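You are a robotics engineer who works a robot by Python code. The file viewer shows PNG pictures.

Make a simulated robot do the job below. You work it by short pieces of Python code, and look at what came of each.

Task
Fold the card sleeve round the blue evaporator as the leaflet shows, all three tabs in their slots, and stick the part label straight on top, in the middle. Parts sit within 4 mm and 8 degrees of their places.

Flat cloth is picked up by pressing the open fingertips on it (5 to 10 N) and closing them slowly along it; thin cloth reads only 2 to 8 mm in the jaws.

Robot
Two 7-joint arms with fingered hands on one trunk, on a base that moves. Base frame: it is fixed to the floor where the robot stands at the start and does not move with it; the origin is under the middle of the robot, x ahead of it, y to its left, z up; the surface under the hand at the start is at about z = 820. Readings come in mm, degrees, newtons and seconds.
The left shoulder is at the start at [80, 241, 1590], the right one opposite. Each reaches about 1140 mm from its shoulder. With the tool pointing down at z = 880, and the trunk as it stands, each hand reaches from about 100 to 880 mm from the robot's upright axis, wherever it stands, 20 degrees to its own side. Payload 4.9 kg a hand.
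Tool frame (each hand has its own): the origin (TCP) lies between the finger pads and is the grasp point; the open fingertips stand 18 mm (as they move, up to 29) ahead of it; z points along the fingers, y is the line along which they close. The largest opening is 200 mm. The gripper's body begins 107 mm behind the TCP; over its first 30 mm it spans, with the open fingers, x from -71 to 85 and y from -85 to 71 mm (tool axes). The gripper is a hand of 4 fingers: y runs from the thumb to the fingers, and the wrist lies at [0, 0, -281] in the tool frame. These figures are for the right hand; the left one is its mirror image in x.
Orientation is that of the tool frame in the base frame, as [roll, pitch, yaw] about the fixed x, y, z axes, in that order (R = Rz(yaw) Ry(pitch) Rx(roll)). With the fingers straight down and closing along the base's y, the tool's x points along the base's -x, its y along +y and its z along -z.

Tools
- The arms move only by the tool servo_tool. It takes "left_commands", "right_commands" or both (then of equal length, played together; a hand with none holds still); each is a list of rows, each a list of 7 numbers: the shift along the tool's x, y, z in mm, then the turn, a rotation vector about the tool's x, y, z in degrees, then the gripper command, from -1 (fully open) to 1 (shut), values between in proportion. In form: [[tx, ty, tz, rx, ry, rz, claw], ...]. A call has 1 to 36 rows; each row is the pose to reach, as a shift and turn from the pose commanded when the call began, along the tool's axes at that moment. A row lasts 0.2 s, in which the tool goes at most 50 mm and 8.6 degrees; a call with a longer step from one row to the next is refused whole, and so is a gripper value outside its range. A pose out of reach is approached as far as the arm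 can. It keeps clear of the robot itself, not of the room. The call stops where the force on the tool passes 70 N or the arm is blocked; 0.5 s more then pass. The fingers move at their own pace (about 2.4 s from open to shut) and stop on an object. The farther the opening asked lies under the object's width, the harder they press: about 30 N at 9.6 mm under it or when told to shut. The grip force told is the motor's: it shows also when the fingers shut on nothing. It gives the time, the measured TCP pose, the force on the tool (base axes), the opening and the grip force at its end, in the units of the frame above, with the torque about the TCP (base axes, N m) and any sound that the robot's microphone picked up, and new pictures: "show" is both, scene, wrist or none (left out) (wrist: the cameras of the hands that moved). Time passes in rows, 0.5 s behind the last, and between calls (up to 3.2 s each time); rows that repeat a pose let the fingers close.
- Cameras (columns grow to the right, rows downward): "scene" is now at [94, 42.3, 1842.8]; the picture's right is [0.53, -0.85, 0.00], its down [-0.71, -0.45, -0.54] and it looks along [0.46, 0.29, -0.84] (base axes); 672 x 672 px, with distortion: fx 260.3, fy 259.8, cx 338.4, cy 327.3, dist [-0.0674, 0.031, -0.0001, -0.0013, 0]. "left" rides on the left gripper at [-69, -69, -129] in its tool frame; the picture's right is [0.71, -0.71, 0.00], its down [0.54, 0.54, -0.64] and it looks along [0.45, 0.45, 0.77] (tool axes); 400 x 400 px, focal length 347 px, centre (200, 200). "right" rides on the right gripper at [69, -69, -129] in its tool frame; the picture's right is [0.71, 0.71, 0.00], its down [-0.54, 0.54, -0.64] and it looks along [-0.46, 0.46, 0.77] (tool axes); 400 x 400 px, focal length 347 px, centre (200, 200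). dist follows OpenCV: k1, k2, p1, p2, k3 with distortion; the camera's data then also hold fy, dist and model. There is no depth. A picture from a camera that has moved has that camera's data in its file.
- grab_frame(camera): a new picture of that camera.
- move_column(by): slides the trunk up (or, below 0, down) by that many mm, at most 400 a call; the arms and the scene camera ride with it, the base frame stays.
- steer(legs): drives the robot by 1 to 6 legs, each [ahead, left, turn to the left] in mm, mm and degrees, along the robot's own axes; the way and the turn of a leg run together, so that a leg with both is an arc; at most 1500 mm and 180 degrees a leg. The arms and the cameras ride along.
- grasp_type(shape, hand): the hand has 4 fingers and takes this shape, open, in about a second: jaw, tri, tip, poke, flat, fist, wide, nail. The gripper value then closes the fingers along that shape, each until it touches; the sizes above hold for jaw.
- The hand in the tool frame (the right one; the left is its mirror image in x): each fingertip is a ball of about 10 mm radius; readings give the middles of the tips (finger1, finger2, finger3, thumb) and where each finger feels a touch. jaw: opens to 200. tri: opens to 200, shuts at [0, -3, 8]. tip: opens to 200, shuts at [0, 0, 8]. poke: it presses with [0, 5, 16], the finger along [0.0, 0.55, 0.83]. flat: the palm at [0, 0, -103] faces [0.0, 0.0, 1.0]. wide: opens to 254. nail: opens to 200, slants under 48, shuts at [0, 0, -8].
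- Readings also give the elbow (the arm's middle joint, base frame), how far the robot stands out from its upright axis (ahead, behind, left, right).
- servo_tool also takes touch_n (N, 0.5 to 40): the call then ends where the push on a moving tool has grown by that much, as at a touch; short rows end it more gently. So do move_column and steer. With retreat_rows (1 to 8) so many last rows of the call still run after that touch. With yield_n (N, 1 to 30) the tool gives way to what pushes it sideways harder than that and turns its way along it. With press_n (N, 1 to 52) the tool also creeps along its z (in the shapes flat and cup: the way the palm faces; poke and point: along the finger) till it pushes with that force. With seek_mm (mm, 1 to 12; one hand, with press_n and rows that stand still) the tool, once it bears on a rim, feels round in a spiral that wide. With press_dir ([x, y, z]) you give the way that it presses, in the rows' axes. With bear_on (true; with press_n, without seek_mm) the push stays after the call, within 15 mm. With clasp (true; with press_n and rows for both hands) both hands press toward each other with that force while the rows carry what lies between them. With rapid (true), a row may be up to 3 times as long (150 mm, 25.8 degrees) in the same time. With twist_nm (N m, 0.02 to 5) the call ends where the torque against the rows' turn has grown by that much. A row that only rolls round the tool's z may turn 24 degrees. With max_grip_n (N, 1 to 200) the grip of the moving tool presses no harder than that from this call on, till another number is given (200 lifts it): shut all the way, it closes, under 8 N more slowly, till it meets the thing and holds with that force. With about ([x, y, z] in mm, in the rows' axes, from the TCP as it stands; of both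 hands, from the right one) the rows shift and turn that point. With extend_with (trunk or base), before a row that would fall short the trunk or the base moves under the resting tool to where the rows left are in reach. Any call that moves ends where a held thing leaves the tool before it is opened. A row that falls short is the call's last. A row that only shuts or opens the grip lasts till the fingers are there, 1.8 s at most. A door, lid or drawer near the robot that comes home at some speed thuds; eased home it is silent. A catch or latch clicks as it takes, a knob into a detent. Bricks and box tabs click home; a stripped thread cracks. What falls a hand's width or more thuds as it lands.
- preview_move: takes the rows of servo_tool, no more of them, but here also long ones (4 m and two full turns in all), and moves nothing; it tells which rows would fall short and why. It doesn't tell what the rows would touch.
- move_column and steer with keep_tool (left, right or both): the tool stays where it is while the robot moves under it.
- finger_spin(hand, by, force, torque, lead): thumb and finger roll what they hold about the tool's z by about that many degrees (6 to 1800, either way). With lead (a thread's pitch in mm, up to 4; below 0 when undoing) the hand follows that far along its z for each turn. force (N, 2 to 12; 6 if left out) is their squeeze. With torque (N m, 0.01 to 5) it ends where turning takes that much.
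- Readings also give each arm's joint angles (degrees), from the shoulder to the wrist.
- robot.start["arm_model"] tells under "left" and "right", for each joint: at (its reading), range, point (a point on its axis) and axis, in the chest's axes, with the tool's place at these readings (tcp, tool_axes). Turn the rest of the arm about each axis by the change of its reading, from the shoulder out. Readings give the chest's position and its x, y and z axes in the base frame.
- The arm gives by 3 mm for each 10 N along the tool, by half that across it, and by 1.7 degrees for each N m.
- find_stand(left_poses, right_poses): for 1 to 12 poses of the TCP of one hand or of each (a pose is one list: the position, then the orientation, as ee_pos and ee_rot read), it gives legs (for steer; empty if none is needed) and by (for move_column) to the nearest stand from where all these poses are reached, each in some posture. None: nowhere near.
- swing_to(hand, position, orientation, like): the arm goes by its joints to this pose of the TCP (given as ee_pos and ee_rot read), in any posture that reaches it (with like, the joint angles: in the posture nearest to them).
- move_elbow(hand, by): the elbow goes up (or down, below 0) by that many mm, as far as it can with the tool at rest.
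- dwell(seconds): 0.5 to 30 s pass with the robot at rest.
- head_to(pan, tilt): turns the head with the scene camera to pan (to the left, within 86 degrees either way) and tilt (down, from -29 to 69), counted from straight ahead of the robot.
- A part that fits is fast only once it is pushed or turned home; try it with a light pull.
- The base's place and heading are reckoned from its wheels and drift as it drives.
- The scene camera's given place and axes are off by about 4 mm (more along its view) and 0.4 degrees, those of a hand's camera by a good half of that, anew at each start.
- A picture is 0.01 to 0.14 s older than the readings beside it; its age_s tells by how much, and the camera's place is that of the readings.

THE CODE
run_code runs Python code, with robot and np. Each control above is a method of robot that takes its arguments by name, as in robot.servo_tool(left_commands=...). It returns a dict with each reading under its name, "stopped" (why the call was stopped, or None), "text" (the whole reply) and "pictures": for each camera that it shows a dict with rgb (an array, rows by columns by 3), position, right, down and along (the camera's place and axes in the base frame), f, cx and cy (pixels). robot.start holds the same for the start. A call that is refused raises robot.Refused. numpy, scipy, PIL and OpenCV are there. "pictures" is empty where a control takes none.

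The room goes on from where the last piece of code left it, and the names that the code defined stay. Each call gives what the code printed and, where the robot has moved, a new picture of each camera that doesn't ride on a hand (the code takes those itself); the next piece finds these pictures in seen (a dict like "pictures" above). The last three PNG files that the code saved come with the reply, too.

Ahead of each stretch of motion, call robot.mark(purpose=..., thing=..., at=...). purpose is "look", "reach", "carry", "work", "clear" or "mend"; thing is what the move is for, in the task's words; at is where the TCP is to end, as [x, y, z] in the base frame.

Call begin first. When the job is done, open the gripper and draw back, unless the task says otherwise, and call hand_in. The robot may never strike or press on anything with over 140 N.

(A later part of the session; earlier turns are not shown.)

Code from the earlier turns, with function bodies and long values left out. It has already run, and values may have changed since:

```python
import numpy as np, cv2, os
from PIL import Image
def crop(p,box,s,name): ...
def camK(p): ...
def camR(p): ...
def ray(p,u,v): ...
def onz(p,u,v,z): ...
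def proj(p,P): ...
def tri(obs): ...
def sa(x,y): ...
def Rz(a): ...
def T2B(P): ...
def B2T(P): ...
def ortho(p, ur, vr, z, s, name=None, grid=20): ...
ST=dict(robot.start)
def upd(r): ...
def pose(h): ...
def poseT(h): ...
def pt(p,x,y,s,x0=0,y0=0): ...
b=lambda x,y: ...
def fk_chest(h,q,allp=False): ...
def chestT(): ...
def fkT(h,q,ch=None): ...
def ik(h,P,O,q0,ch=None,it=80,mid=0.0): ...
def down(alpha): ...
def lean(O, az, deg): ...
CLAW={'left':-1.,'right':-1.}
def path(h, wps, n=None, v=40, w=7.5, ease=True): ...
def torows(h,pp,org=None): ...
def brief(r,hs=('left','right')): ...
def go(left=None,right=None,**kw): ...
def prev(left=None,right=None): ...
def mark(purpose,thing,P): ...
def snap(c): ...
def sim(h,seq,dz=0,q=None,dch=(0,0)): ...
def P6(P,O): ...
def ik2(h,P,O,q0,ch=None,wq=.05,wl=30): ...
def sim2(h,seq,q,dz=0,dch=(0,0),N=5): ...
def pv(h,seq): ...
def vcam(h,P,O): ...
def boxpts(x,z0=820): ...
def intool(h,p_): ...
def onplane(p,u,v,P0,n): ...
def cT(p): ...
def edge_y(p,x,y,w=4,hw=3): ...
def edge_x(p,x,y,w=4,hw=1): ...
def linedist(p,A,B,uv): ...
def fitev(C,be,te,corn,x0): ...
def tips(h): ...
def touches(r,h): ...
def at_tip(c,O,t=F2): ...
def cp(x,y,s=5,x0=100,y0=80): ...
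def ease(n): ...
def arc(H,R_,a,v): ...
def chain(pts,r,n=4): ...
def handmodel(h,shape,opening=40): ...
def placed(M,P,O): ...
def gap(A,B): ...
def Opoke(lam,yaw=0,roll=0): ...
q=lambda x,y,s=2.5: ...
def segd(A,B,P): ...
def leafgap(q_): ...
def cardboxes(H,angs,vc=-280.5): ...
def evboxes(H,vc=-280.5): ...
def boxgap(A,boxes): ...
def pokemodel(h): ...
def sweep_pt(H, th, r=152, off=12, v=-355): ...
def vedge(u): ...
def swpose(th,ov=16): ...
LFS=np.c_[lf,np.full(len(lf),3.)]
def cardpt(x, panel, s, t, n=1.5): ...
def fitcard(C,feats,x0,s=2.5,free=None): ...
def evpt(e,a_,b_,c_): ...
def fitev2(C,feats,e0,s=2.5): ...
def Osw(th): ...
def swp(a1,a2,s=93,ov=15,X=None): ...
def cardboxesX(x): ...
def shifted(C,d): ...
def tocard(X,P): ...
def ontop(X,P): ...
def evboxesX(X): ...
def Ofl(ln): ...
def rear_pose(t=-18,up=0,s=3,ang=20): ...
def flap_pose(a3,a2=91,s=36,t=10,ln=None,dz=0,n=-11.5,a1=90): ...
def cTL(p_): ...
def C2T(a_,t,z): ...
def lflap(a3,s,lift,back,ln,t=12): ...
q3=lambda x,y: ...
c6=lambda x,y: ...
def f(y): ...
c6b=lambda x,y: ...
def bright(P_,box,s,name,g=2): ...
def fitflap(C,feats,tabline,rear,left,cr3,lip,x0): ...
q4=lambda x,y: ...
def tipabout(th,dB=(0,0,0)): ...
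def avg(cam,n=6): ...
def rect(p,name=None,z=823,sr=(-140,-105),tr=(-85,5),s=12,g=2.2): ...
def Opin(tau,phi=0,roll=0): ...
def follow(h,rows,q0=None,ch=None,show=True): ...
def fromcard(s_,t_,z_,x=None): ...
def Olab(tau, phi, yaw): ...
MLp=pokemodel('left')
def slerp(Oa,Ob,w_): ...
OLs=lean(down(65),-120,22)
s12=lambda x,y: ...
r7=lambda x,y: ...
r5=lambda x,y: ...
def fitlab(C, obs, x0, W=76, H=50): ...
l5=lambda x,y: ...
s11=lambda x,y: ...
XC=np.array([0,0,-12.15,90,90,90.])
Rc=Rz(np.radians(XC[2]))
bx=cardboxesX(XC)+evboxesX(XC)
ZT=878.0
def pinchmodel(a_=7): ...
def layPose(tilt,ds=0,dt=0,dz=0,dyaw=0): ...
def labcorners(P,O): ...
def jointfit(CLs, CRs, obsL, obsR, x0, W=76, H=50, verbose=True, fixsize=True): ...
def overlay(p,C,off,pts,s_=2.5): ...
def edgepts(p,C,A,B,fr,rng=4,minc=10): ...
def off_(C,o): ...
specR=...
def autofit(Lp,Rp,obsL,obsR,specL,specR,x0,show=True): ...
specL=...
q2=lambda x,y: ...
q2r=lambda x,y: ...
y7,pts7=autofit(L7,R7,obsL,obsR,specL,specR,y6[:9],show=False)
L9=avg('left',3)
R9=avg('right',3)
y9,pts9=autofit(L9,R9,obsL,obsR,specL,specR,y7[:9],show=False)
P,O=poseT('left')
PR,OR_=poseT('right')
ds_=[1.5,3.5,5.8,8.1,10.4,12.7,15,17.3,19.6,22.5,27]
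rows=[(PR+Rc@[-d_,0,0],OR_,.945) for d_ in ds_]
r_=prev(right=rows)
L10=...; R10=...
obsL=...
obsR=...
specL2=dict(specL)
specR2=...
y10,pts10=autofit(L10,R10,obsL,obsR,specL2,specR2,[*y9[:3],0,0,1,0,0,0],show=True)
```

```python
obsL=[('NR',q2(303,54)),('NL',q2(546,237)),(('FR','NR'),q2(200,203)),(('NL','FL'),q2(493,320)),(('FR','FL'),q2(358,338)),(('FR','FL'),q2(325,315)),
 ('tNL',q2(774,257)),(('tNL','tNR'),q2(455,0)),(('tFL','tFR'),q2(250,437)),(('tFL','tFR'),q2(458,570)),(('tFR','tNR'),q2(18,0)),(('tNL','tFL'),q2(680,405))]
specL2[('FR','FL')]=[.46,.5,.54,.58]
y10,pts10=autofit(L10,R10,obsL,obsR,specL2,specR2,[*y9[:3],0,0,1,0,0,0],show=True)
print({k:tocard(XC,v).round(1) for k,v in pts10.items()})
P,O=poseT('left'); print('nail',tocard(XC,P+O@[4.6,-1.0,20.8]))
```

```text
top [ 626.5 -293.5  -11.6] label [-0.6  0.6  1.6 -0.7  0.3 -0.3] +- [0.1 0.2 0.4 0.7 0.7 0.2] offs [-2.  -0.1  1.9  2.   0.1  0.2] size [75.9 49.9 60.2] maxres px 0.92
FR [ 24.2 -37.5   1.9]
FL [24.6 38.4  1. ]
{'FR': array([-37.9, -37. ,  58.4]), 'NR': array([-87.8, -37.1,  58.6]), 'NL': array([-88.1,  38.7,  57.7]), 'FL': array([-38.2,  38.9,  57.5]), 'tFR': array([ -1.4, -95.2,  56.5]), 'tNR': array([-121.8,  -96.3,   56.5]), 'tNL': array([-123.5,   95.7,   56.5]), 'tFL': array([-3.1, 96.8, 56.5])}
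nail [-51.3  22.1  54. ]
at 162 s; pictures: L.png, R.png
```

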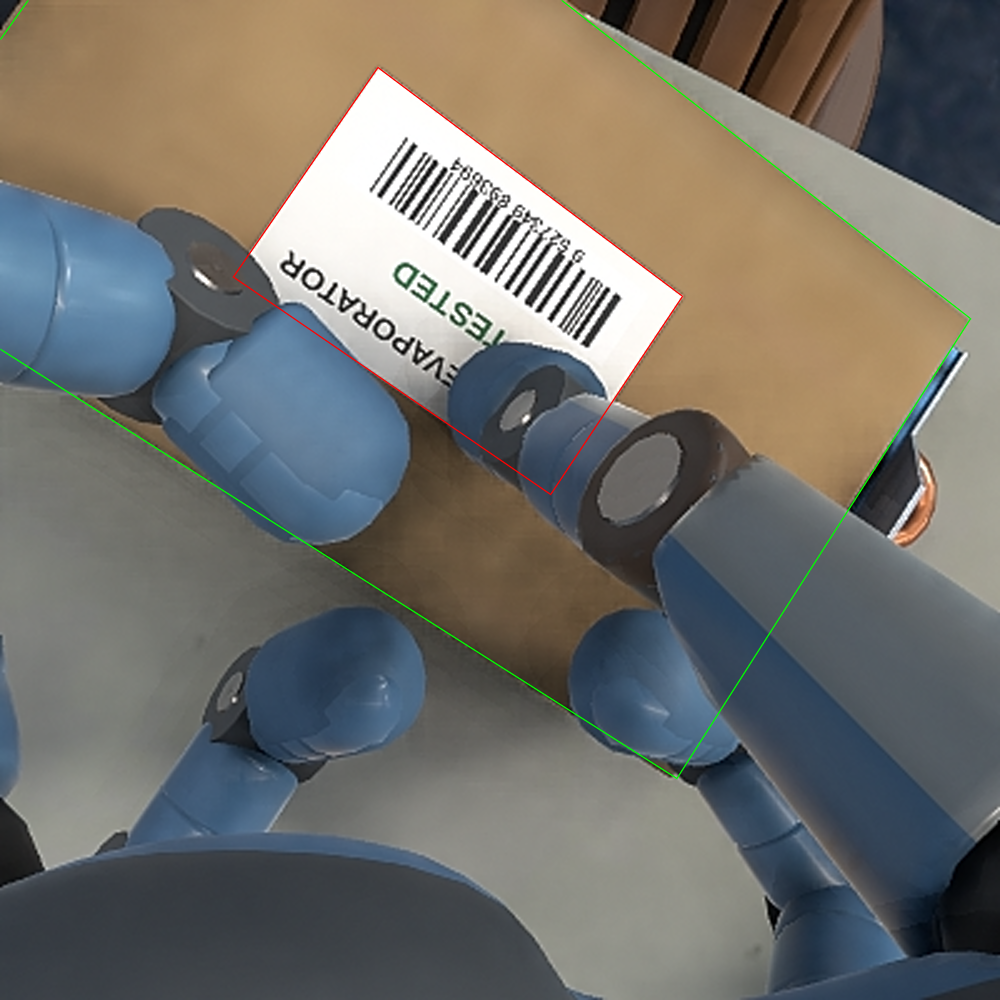

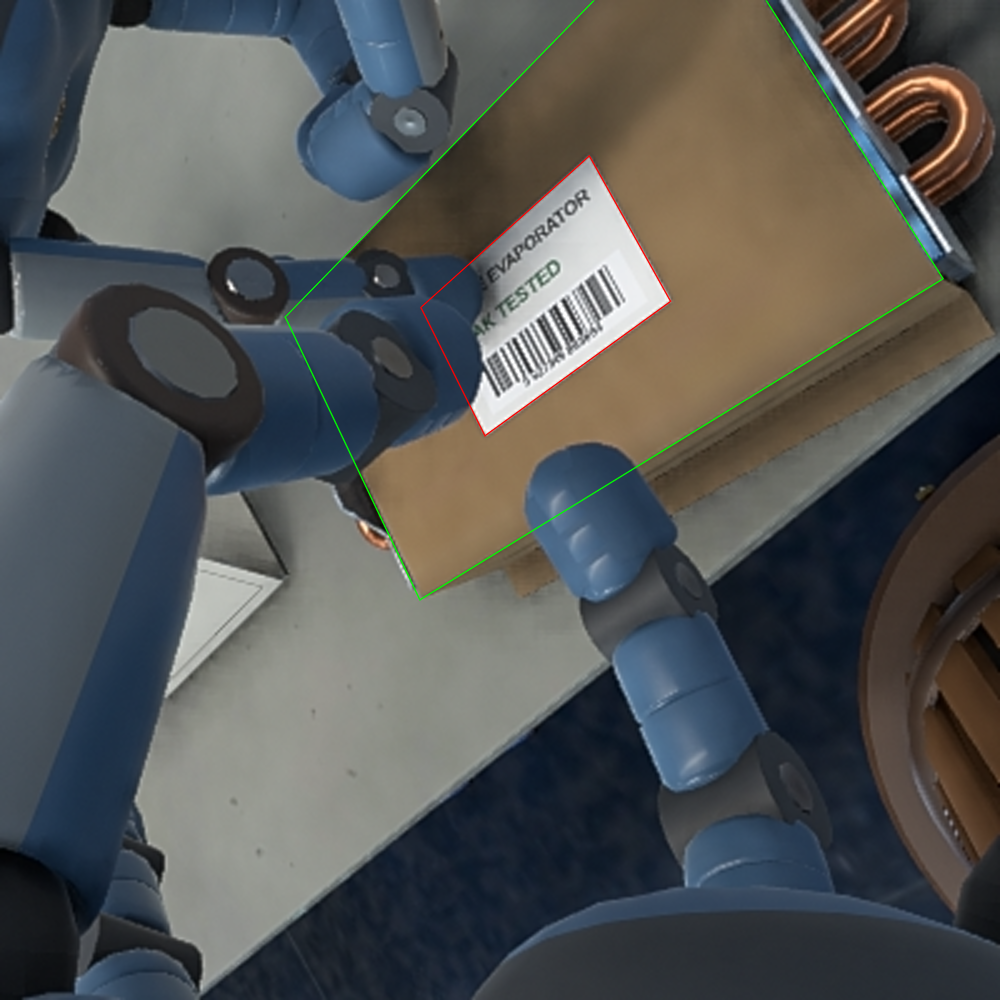

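```python
PL,OL=poseT('left')
dn=[float(k) for k in OL.T@np.array([0,0,-1.])]
mark('work','part label, press it on',PL+[0,0,-2])
r=go(left=[(PL,OL,-1)]*6,press_n=12,press_dir=dn)
print(tocard(XC,tips('left')[3]),B2T(ST['left_wrist_force']))
L11=avg('left',3); R11=avg('right',4)
d_=np.abs(R11['rgb'].astype(float)-R10['rgb']).mean(2)
Image.fromarray(np.hstack([cv2.resize(R11['rgb'],None,fx=2,fy=2,interpolation=cv2.INTER_CUBIC),cv2.resize(np.repeat(np.clip(d_*4,0,255).astype('u1')[...,None],3,2),None,fx=2,fy=2)])).save('LR.png')
```

```text
t 163.7 stopped: None {}
  left P [ 654.2 -276.4  893. ] z [-0.607, -0.125, -0.785] y [0.76, -0.38, -0.527] F [ 1.4  1.9 11.8] M [0.06, 0.14, -0.01] open 0.0 grip 0.1 q [23.4, 55.8, -112.9, 74.1, 97.5, -76.2, 31.0]
   > left_touch: [-, -, -, [6.2, -1.8, 18.8]]
   > left joints allow a turn about the tool's z of: [200.0, -140.0]
[-44.6  21.1  66. ] [ 1.4  1.9 11.8]
at 164 s; pictures: scene, LR.png
```

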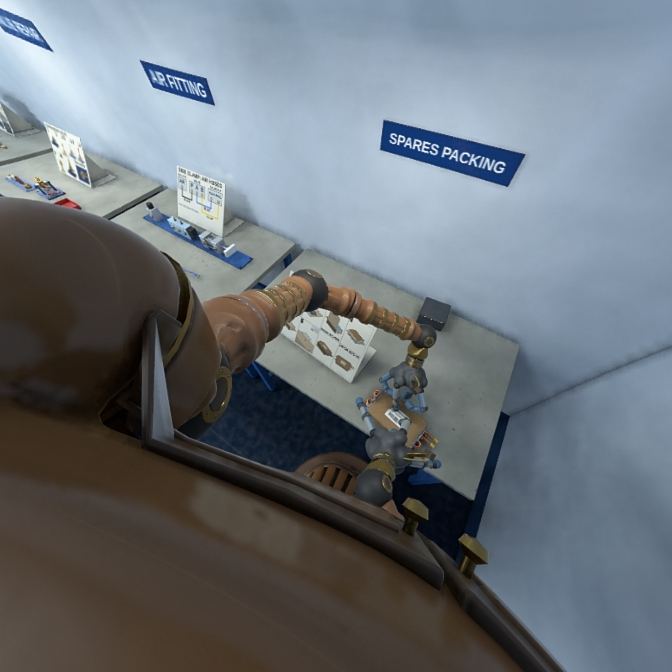

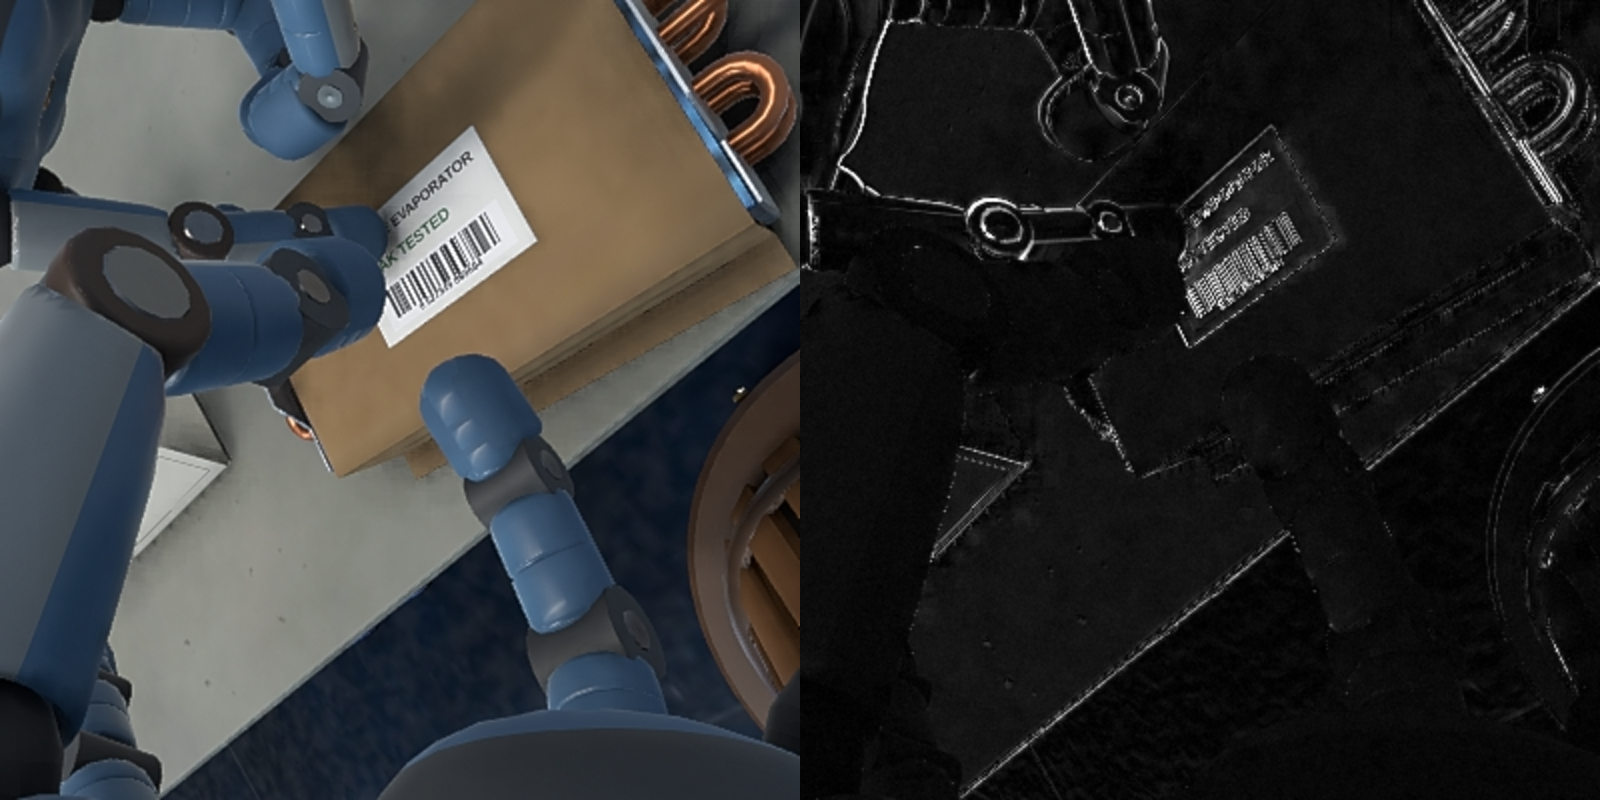

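```python
PL,OL=poseT('left')
dv=Rc@np.array([-.35,-.94,0])
rows=[(PL+dv*d_,OL,-1) for d_ in (0,0,1,2.3,3.6,4.5)]
mark('work','part label, smooth it down',rows[-1][0])
r=go(left=rows,press_n=4,press_dir=dn)
print(tocard(XC,tips('left')[3]),Rc.T@B2T(ST['left_wrist_force']))
L12=avg('left',3); R12=avg('right',4)
specR3=specR2
def rfit(Rp,x0):
    C=cT(Rp); y,pts=x0
    for it in range(2):
        o=[]
        for k,fr in specR3.items():
            o+=[(k,x_[0]) for x_ in edgepts(Rp,off_(C,y[12:15]),pts[k[0]],pts[k[1]],fr,rng=6 if it==0 else 3)]
        y,pts=jointfit(None,C,[],o,y[:9],verbose=False)
    return y,pts
def hom(Rp,y,pts):
    # label's edges on the top's plane, in the top's frame
    C=off_(cT(Rp),y[12:15]); Rt=Rz(np.radians(y[2])); out={}
    for k,fr in specR3.items():
        e=edgepts(Rp,C,pts[k[0]],pts[k[1]],fr,rng=4)
        Q=np.array([Rt.T@(onz(C,*x_[0],ZT)-[y[0],y[1],ZT]) for x_ in e])
        i=0 if k[0][-2]==k[1][-2] else 1
        out['-'.join(k)]=round(float(np.median(Q[:,i])),2)
    return out
for p in (R10,R11,R12): print(hom(p,y10,pts10))
Image.fromarray(np.hstack([cv2.resize(p['rgb'],None,fx=2,fy=2,interpolation=cv2.INTER_CUBIC) for p in (R11,R12)])).save('LR.png')
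```

```text
t 165.3 stopped: None {}
  left P [ 651.5 -281.7  894.5] z [-0.604, -0.121, -0.788] y [0.761, -0.381, -0.525] F [1.3 2.2 5.5] M [0.04, 0.05, -0.04] open 0.0 grip 0.0 q [23.4, 55.7, -112.9, 74.8, 97.1, -76.0, 31.7]
   > left_touch: [-, -, -, [6.1, -0.1, 18.9]]
   > left joints allow a turn about the tool's z of: [200.0, -140.0]
[-44.8  14.8  65.6] [0.8 2.4 5.5]
{'FR-NR': -36.71, 'FR-FL': 25.14, 'NR-NL': -24.98, 'tNL-tNR': -60.06, 'tFL-tFR': 59.97, 'tFR-tNR': -96.05, 'tNL-tFL': 96.27}
{'FR-NR': -35.79, 'FR-FL': 25.03, 'NR-NL': -24.88, 'tNL-tNR': -59.71, 'tFL-tFR': 59.76, 'tFR-tNR': -97.58, 'tNL-tFL': 96.62}
{'FR-NR': -35.92, 'FR-FL': 25.06, 'NR-NL': -24.92, 'tNL-tNR': -59.75, 'tFL-tFR': 59.71, 'tFR-tNR': -97.59, 'tNL-tFL': 96.57}
at 165 s; pictures: scene, LR.png
```

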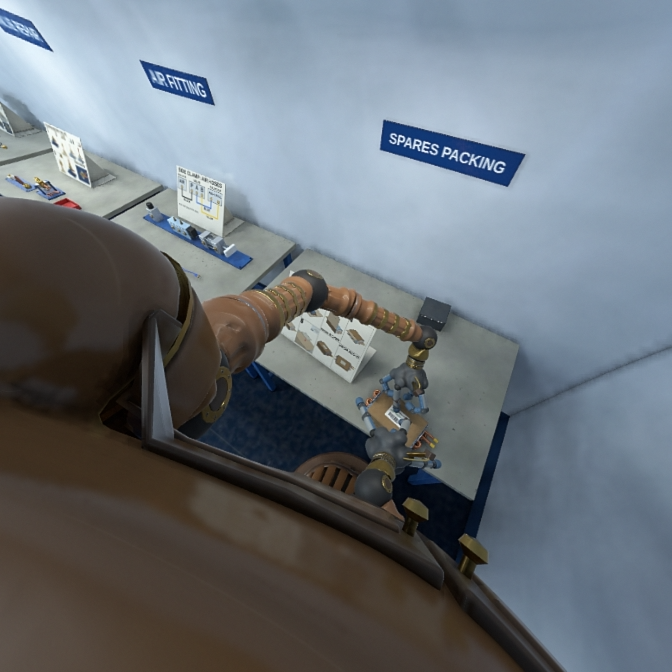

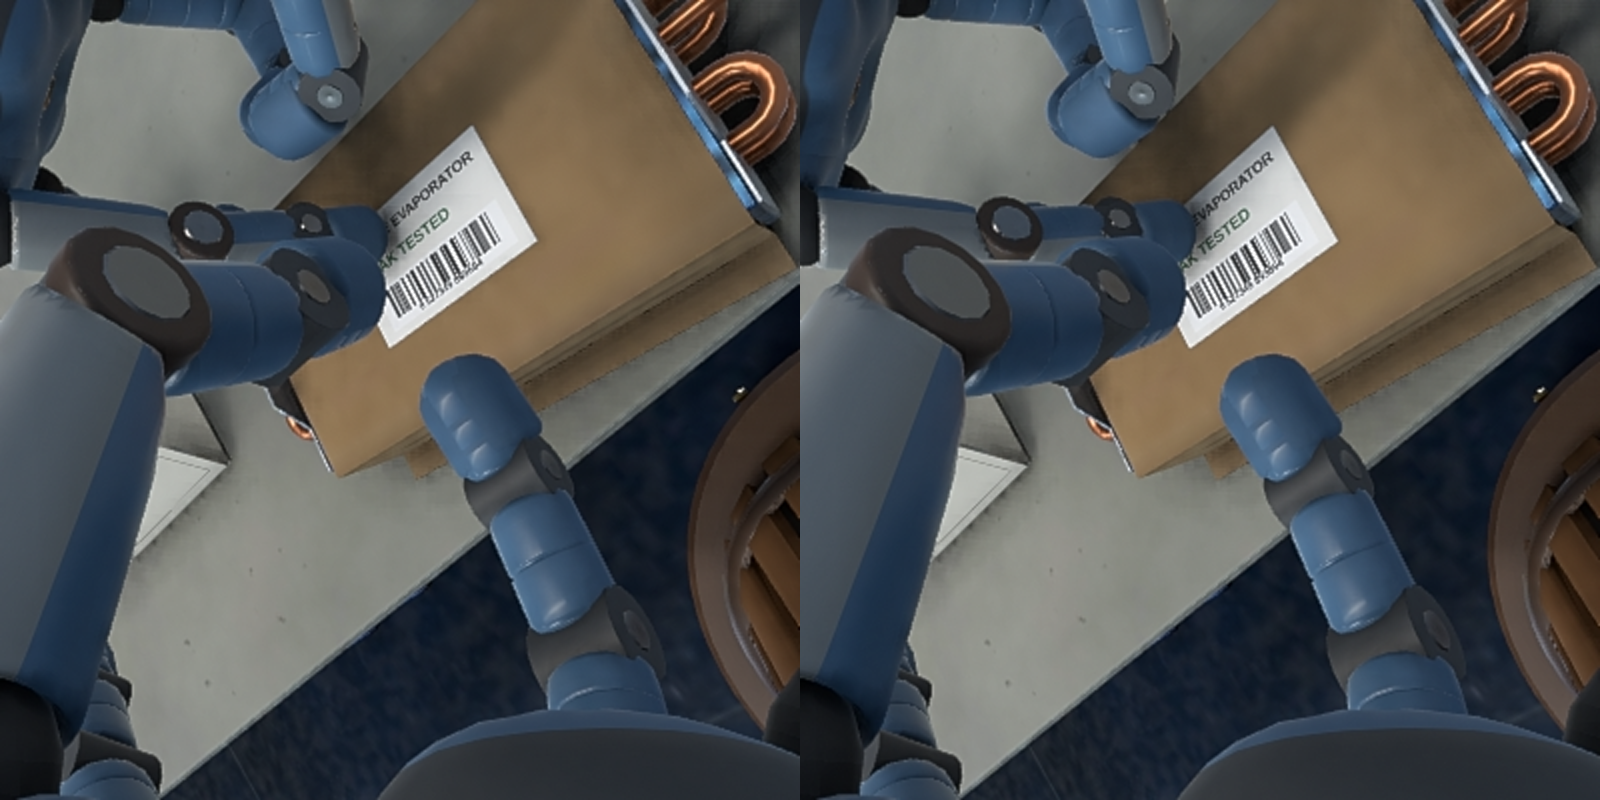

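```python
PL,OL=poseT('left')
ct=tocard(XC,PL+OL@[6.1,-0.1,18.9]); print(ct)
wp=[(PL+Rc@[s_-ct[0],t_-ct[1],0],OL,-1) for s_,t_ in ((-53,-20),(-61,-27),(-69,-20),(-69,26))]
rows=path('left',wp,n=14)
MRo=handmodel('right','tip',20)
print([float(gap(placed(MLp,P,O),placed(MRo,*poseT('right')))[0]) for P,O,c in rows])
print([round(float(boxgap(placed(MLp,P,O)[4:],bx).min()),1) for P,O,c in rows])
r_=prev(left=rows)
if 'every row' in r_['text']:
    mark('work','part label, smooth it down',rows[-1][0])
    r=go(left=rows,press_n=8,press_dir=dn)
    print(tocard(XC,tips('left')[3]),Rc.T@B2T(ST['left_wrist_force']))
    L13=avg('left',3); R13=avg('right',4)
    print(hom(R13,y10,pts10))
    Image.fromarray(np.hstack([cv2.resize(p['rgb'],None,fx=2,fy=2,interpolation=cv2.INTER_CUBIC) for p in (L13,R13)])).save('LR.png')
```

```text
[-51.   18.2  56.2]
[67.5, 63.4, 58.7, 54.2, 50.0, 44.0, 37.8, 36.7, 39.1, 42.7, 44.8, 48.1, 50.7, 51.2]
[9.0, 9.0, 9.0, 9.0, 9.0, 8.8, 3.6, 0.1, -0.8, -1.5, -1.7, -1.3, -0.4, 0.3]
14 rows: every row is in reach
left fingertips at the last pose, as now bent (base frame): [[715.0, -6.0, 934.0], [738.0, 24.0, 905.0], [704.0, 57.0, 912.0], [687.0, 9.0, 886.0]]
t 168.6 stopped: None {}
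  left P [ 634.3 -270.   894.5] z [-0.607, -0.128, -0.784] y [0.761, -0.379, -0.527] F [-2.  -0.9  7.6] M [0.03, 0.16, 0.05] open 0.0 grip 0.0 q [26.6, 54.4, -113.6, 77.8, 94.8, -76.5, 32.9]
   > left_touch: [-, -, -, [5.9, -5.7, 20.8]]
   > left joints allow a turn about the tool's z of: [200.0, -140.0]
[-68.7  22.6  67.7] [-1.8 -1.3  7.6]
{'FR-NR': -35.86, 'FR-FL': 25.12, 'NR-NL': -24.96, 'tNL-tNR': -59.77, 'tFL-tFR': 59.8, 'tFR-tNR': -97.57, 'tNL-tFL': 96.51}
at 169 s; pictures: scene, LR.png
```

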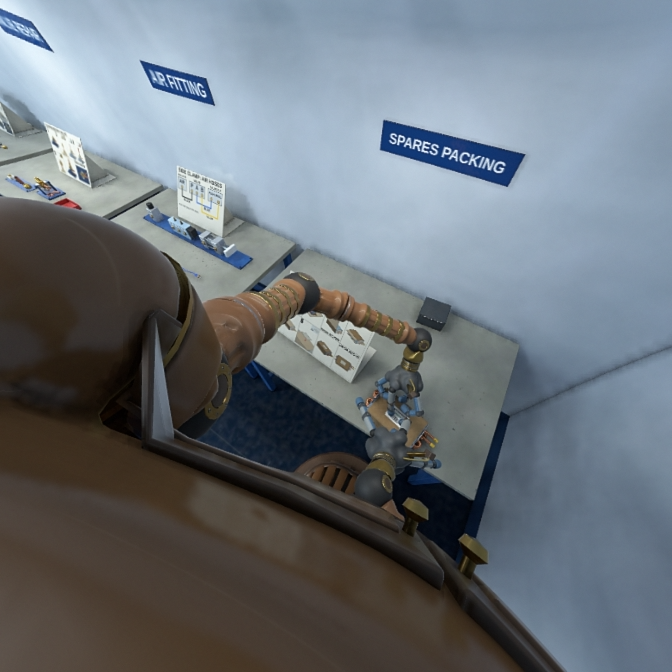

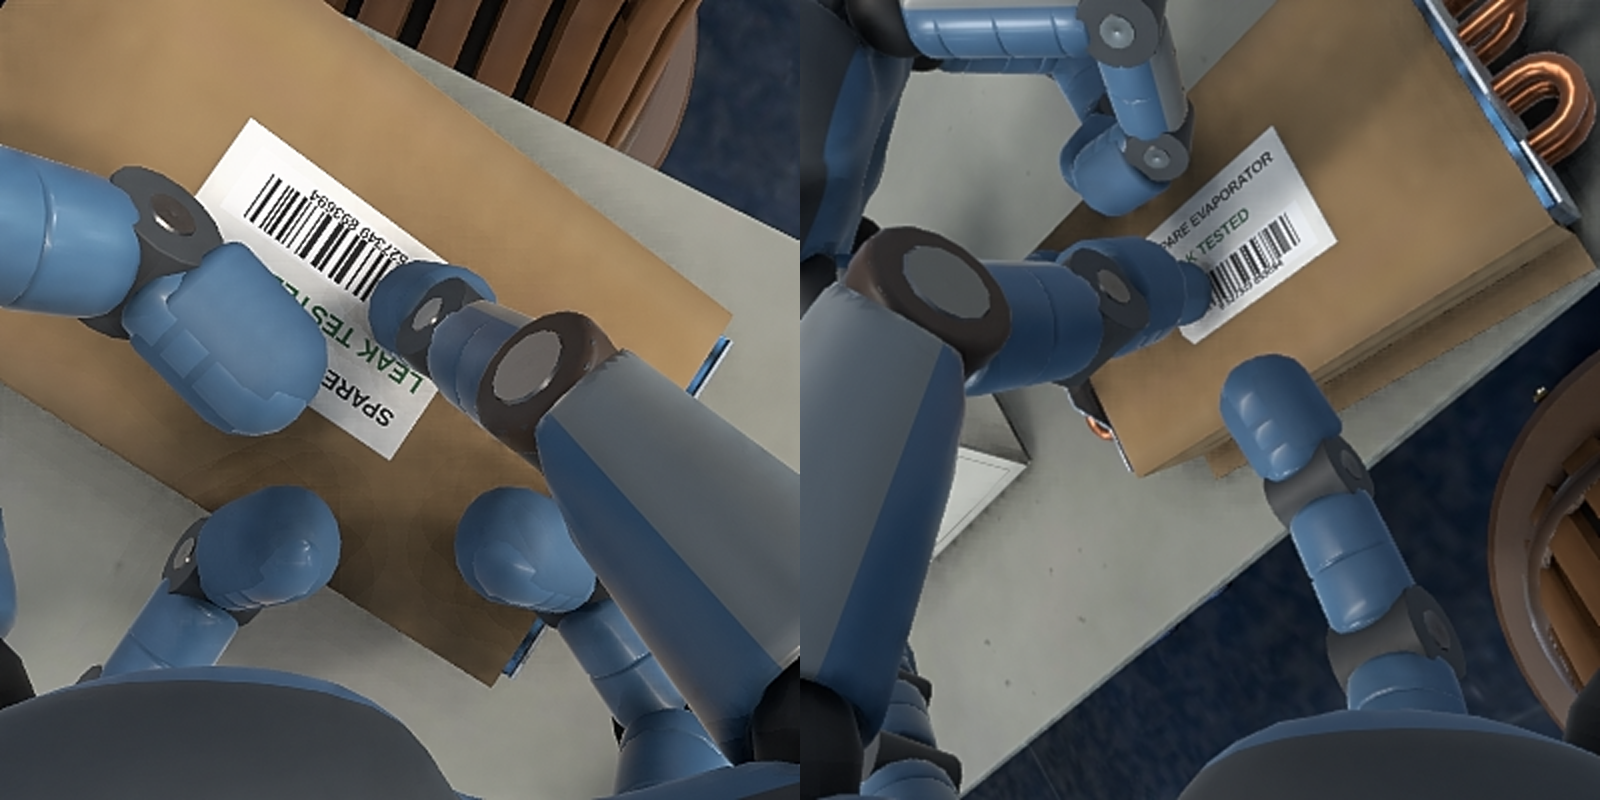

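```python
PL,OL=poseT('left'); PR,OR_=poseT('right')
lrows=path('left',[(PL+[4,2,45],OL,-1),((630,-205,1010),slerp(OL,OLs,.65),-1),((575,-125,1040),OLs,-1)],n=12)
PRe=np.array([535,-385,1045.])
rrows=path('right',[(PRe,OR_,-1)],n=12)
rrows=[(P,O,max(-1,.8-.2*(i+1))) for i,(P,O,c) in enumerate(rrows)]
r_=prev(left=lrows,right=rrows)
G=[]
for i,(a_,b_) in enumerate(zip(lrows,rrows)):
    Al=placed(MLp,a_[0],a_[1]); Br=placed(handmodel('right','tip',min(200,20+17*(i+1))),b_[0],b_[1])
    G.append((gap(Al,Br)[0],gap(Al,LFS)[0],gap(Br,LFS)[0],boxgap(Al,bx).min().round(1),boxgap(Br,bx).min().round(1)))
G=np.array(G); print(G)
if 'every row' in r_['text'] and G[:,0].min()>12 and G[:,1:3].min()>35 and G[:,4].min()>15:
    mark('clear','sleeved evaporator',PRe)
    r=go(left=lrows,right=rrows)
    L14=avg('left',4); R14=avg('right',4)
    Image.fromarray(np.hstack([cv2.resize(p['rgb'],None,fx=2,fy=2,interpolation=cv2.INTER_CUBIC) for p in (L14,R14)])).save('LR.png')
    S=avg('scene',4); crop(S,(270,260,530,500),4,'S.png')
```

```text
12 rows: every row is in reach
left fingertips at the last pose, as now bent (base frame): [[578.0, 103.0, 1084.0], [612.0, 133.0, 1070.0], [579.0, 166.0, 1058.0], [572.0, 117.0, 1027.0]]
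right fingertips at the last pose, as now bent (base frame): [[679.0, -278.0, 1039.0], [636.0, -137.0, 1024.0], [593.0, -1.0, 1066.0], [663.0, -131.0, 1052.0]]
[[ 45.6  81.1 168.7   8.9  67.2]
 [ 38.5  81.2 175.   28.3  68.3]
 [ 30.7  81.1 183.   50.7  71.2]
 [ 23.9  75.9 191.1  69.9  74.5]
 [ 29.8  68.7 199.3  87.3  78.2]
 [ 42.6  64.1 207.5  99.7  82.3]
 [ 43.6  64.9 215.8 107.5  86.7]
 [ 42.4  72.6 224.1 115.9  91.3]
 [ 33.6  87.6 232.4 125.4  96.2]
 [ 36.1 105.1 240.9 137.1 101.3]
 [ 47.  110.2 247.6 147.9 105.7]
 [ 54.9 113.4 251.  153.7 108. ]]
t 171.5 stopped: None {}
  left P [ 577.8 -123.3 1035.7] z [-0.182, -0.321, -0.929] y [0.902, -0.431, -0.028] F [ 0.4 -0.2  0.7] M [0.03, 0.02, 0.02] open 0.0 grip 0.1 q [68.2, 71.9, -127.9, 129.6, 68.6, -61.5, 40.6]
  right P [ 533.9 -385.8 1045.6] z [0.709, -0.02, -0.705] y [-0.696, 0.147, -0.703] F [ 0.4 -0.3 -0.7] M [-0.03, -0.02, 0.0] open 174.6 grip 0.1 q [-37.8, -45.2, -15.9, 139.1, -47.5, -66.8, -116.3]
   > left joints allow a turn about the tool's z of: [230.0, -160.0]
   > right joints allow a turn about the tool's z of: [70.0, -90.0]
at 172 s; pictures: scene, LR.png, S.png
```

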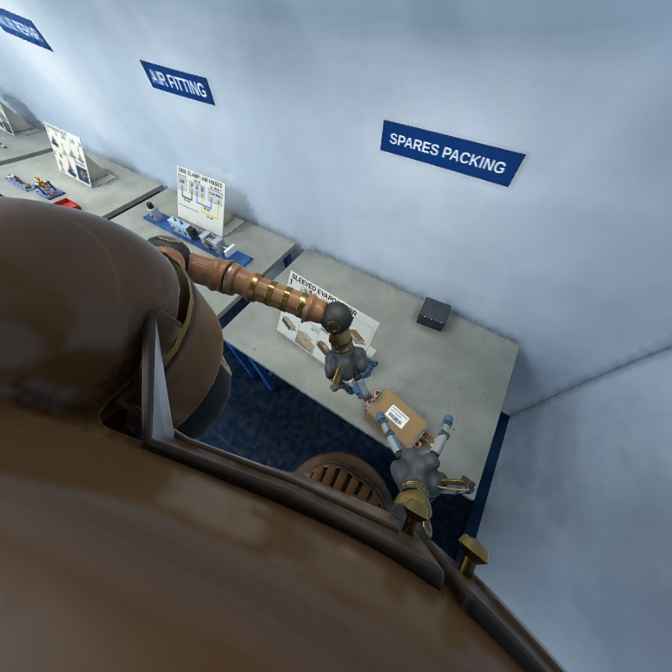

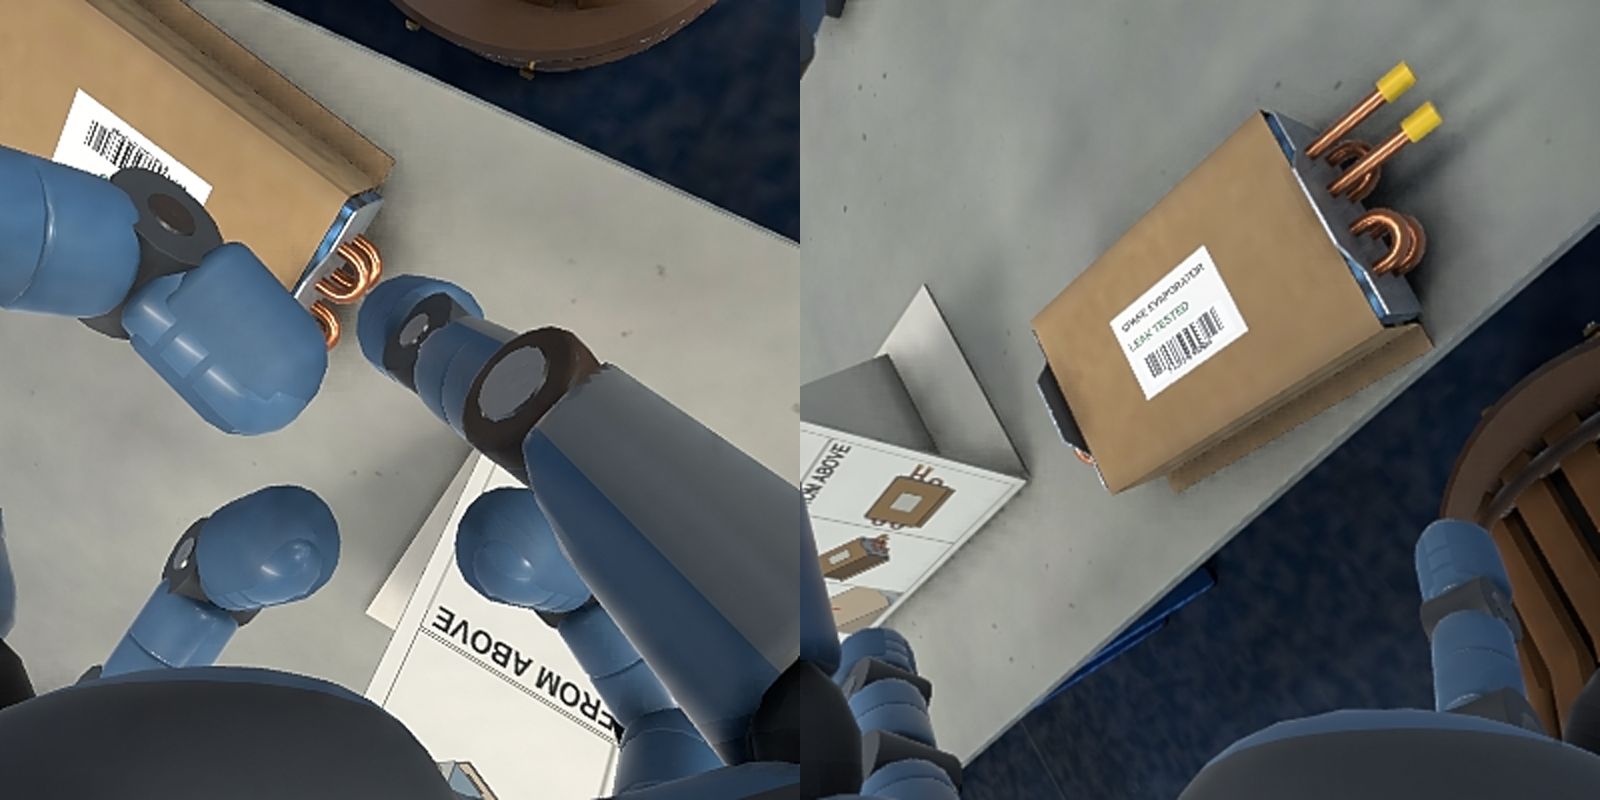

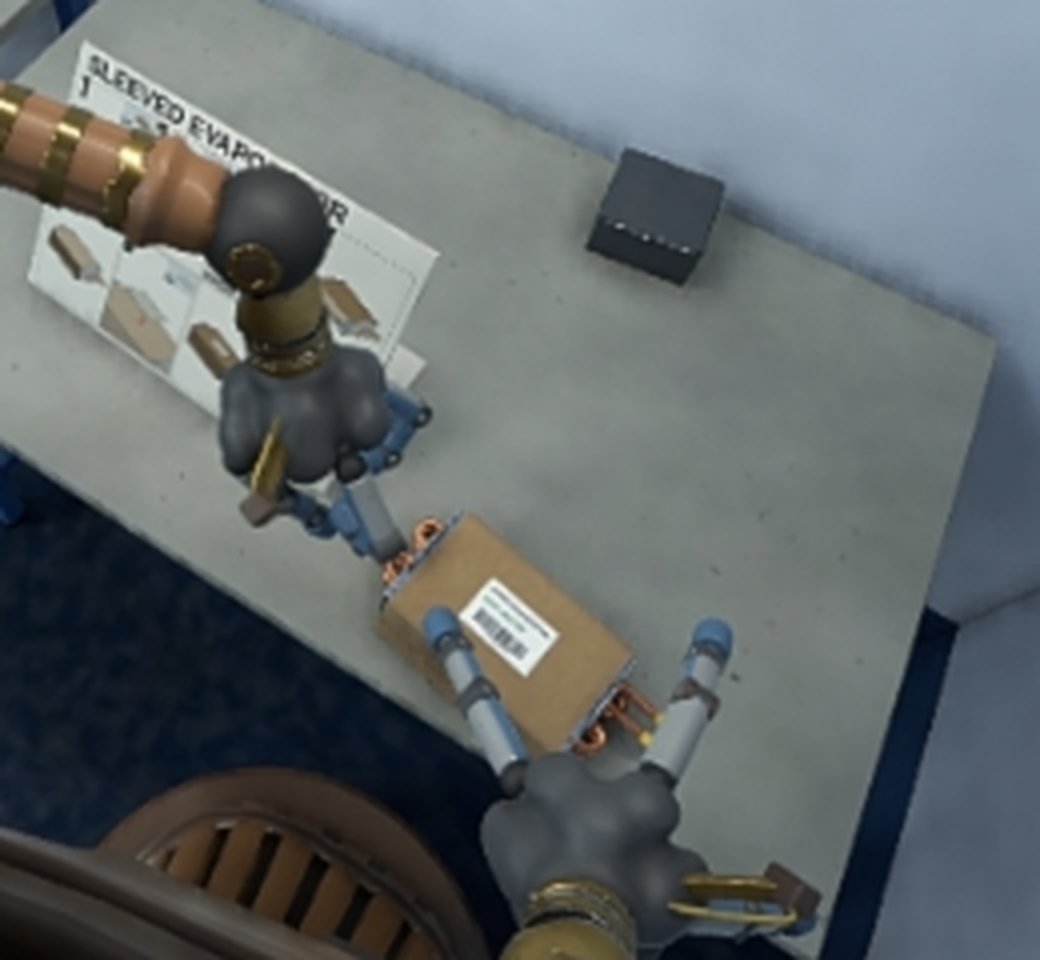

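```python
bright(R14,(100,20,340,260),4.5,'R.png',1.25)
C=cT(R14)
src=np.float32([q2r(1259,109),q2r(1386,327),q2r(1113,494),q2r(1031,321)])
dst=np.float32([[60.1,-96],[-60.1,-96],[-60.1,96],[60.1,96]])
Hm=cv2.getPerspectiveTransform(src,dst)
lab=cv2.perspectiveTransform(np.float32([[q2r(1204,245),q2r(1249,331),q2r(1148,401),q2r(1110,321)]]),Hm)[0]
print(lab.round(1),'centre',lab.mean(0).round(1),'yaw',np.degrees(np.arctan2(*((lab[3]-lab[0])+(lab[2]-lab[1])))).round(1))
obsL=[('NR',q2(79,88)),('NL',q2(212,188)),(('FR','NR'),q2(53,160)),('tNL',q2(349,194)),(('tNL','tNR'),q2(95,0)),(('tNL','tFL'),q2(293,290))]
obsR=[('FR',q2r(1204,245)),('NR',q2r(1249,331)),('NL',q2r(1148,401)),('FL',q2r(1110,321)),('tFR',q2r(1259,109)),('tNR',q2r(1386,327)),('tNL',q2r(1113,494)),('tFL',q2r(1031,321))]
y14,pts14=jointfit(cTL(L14),C,obsL,obsR,y10[:9])
CLx=off_(cTL(L14),y14[9:12]); CRx=off_(C,y14[12:15]); Rt=Rz(np.radians(y14[2])); totop=lambda P_:(Rt.T@(P_-[y14[0],y14[1],ZT])).round(1)
print('flap foot left',totop(onz(CLx,*q2(380,187),823)),'right',totop(onz(CRx,*q2r(1417,323),823)))
print('evap plate corner left',totop(onz(CLx,*q2(383,200),823)),'right',totop(onz(CRx,*q2r(1420,312),823)))
Aj=placed(handmodel('left','jaw',200),*poseT('left')); Br=placed(handmodel('right','tip',200),*poseT('right'))
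print('left as open jaw: right hand',gap(Aj,Br)[0],'leaflet',gap(Aj,LFS)[0],'pack',boxgap(Aj,bx).min().round(1))
```

```text
[[ 24.9 -36.1]
 [-25.9 -35.4]
 [-25.6  41.3]
 [ 26.   40.1]] centre [-0.2  2.4] yaw 0.5
top [ 625.5 -293.9  -11.7] label [ 0.1  2.   1.1  0.7  0.2 -0.5] +- [0.4 0.5 0.9 0.6 0.9 0.3] offs [ 0.5 -0.5 -2.  -0.5  0.5  3.2] size [75.8 50.5 60.6] maxres px 2.095
FR [ 25.1 -36.1   0.6]
FL [25.7 39.8  1.5]
flap foot left [-56.8  96.5 -55. ] right [-58.3 -94.  -55. ]
evap plate corner left [-52.3 101.3 -55. ] right [-54.2 -98.1 -55. ]
left as open jaw: right hand 1.7 leaflet 97.0 pack 129.5
at 172 s; pictures: R.png
```

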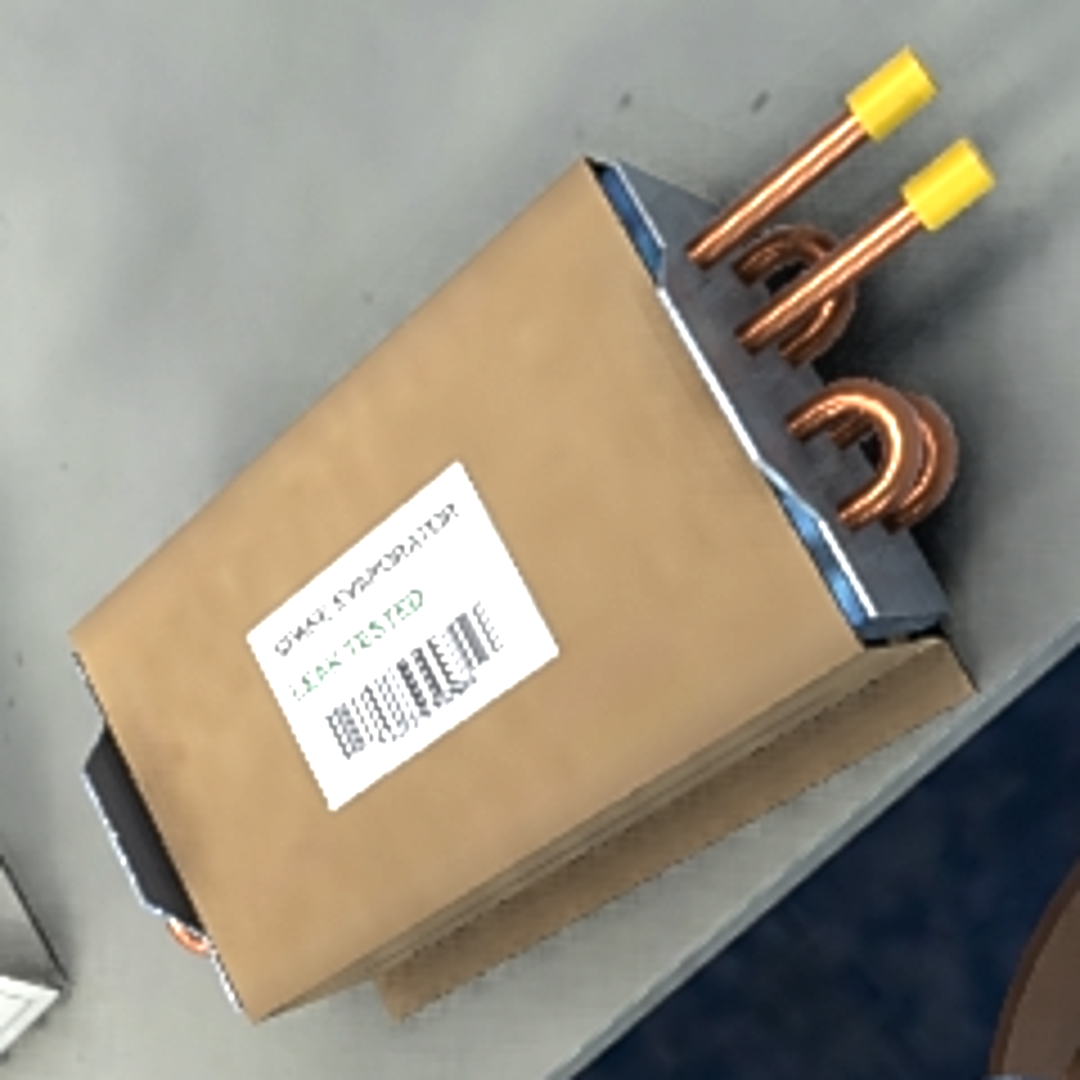

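```python
Hm=cv2.getPerspectiveTransform(np.float32([(587,157),(865,646),(253,1024),(68,634)]),dst)
lab=cv2.perspectiveTransform(np.float32([[(460,461),(561,653),(333,812),(247,636)]]),Hm)[0]
print(lab.round(1),'centre',lab.mean(0).round(1),'yaw',np.degrees(np.arctan2(*((lab[3]-lab[0])+(lab[2]-lab[1])))).round(1))
print(ST['left_touch'] if 'left_touch' in ST else None, ST['right_touch'] if 'right_touch' in ST else None, CLAW)
```

```text
[[ 25.4 -35.9]
 [-25.4 -35.7]
 [-25.2  41.1]
 [ 25.7  40.8]] centre [0.1 2.6] yaw 0.2
[None, None, None, [5.9, -5.7, 20.8]] [None, [-1.1, 2.0, 5.6], None, None] {'left': -1.0, 'right': -1.0}
at 172 s; pictures: none, as the robot has not moved
```

Request:
hand_in()

```text
Handed in.
```

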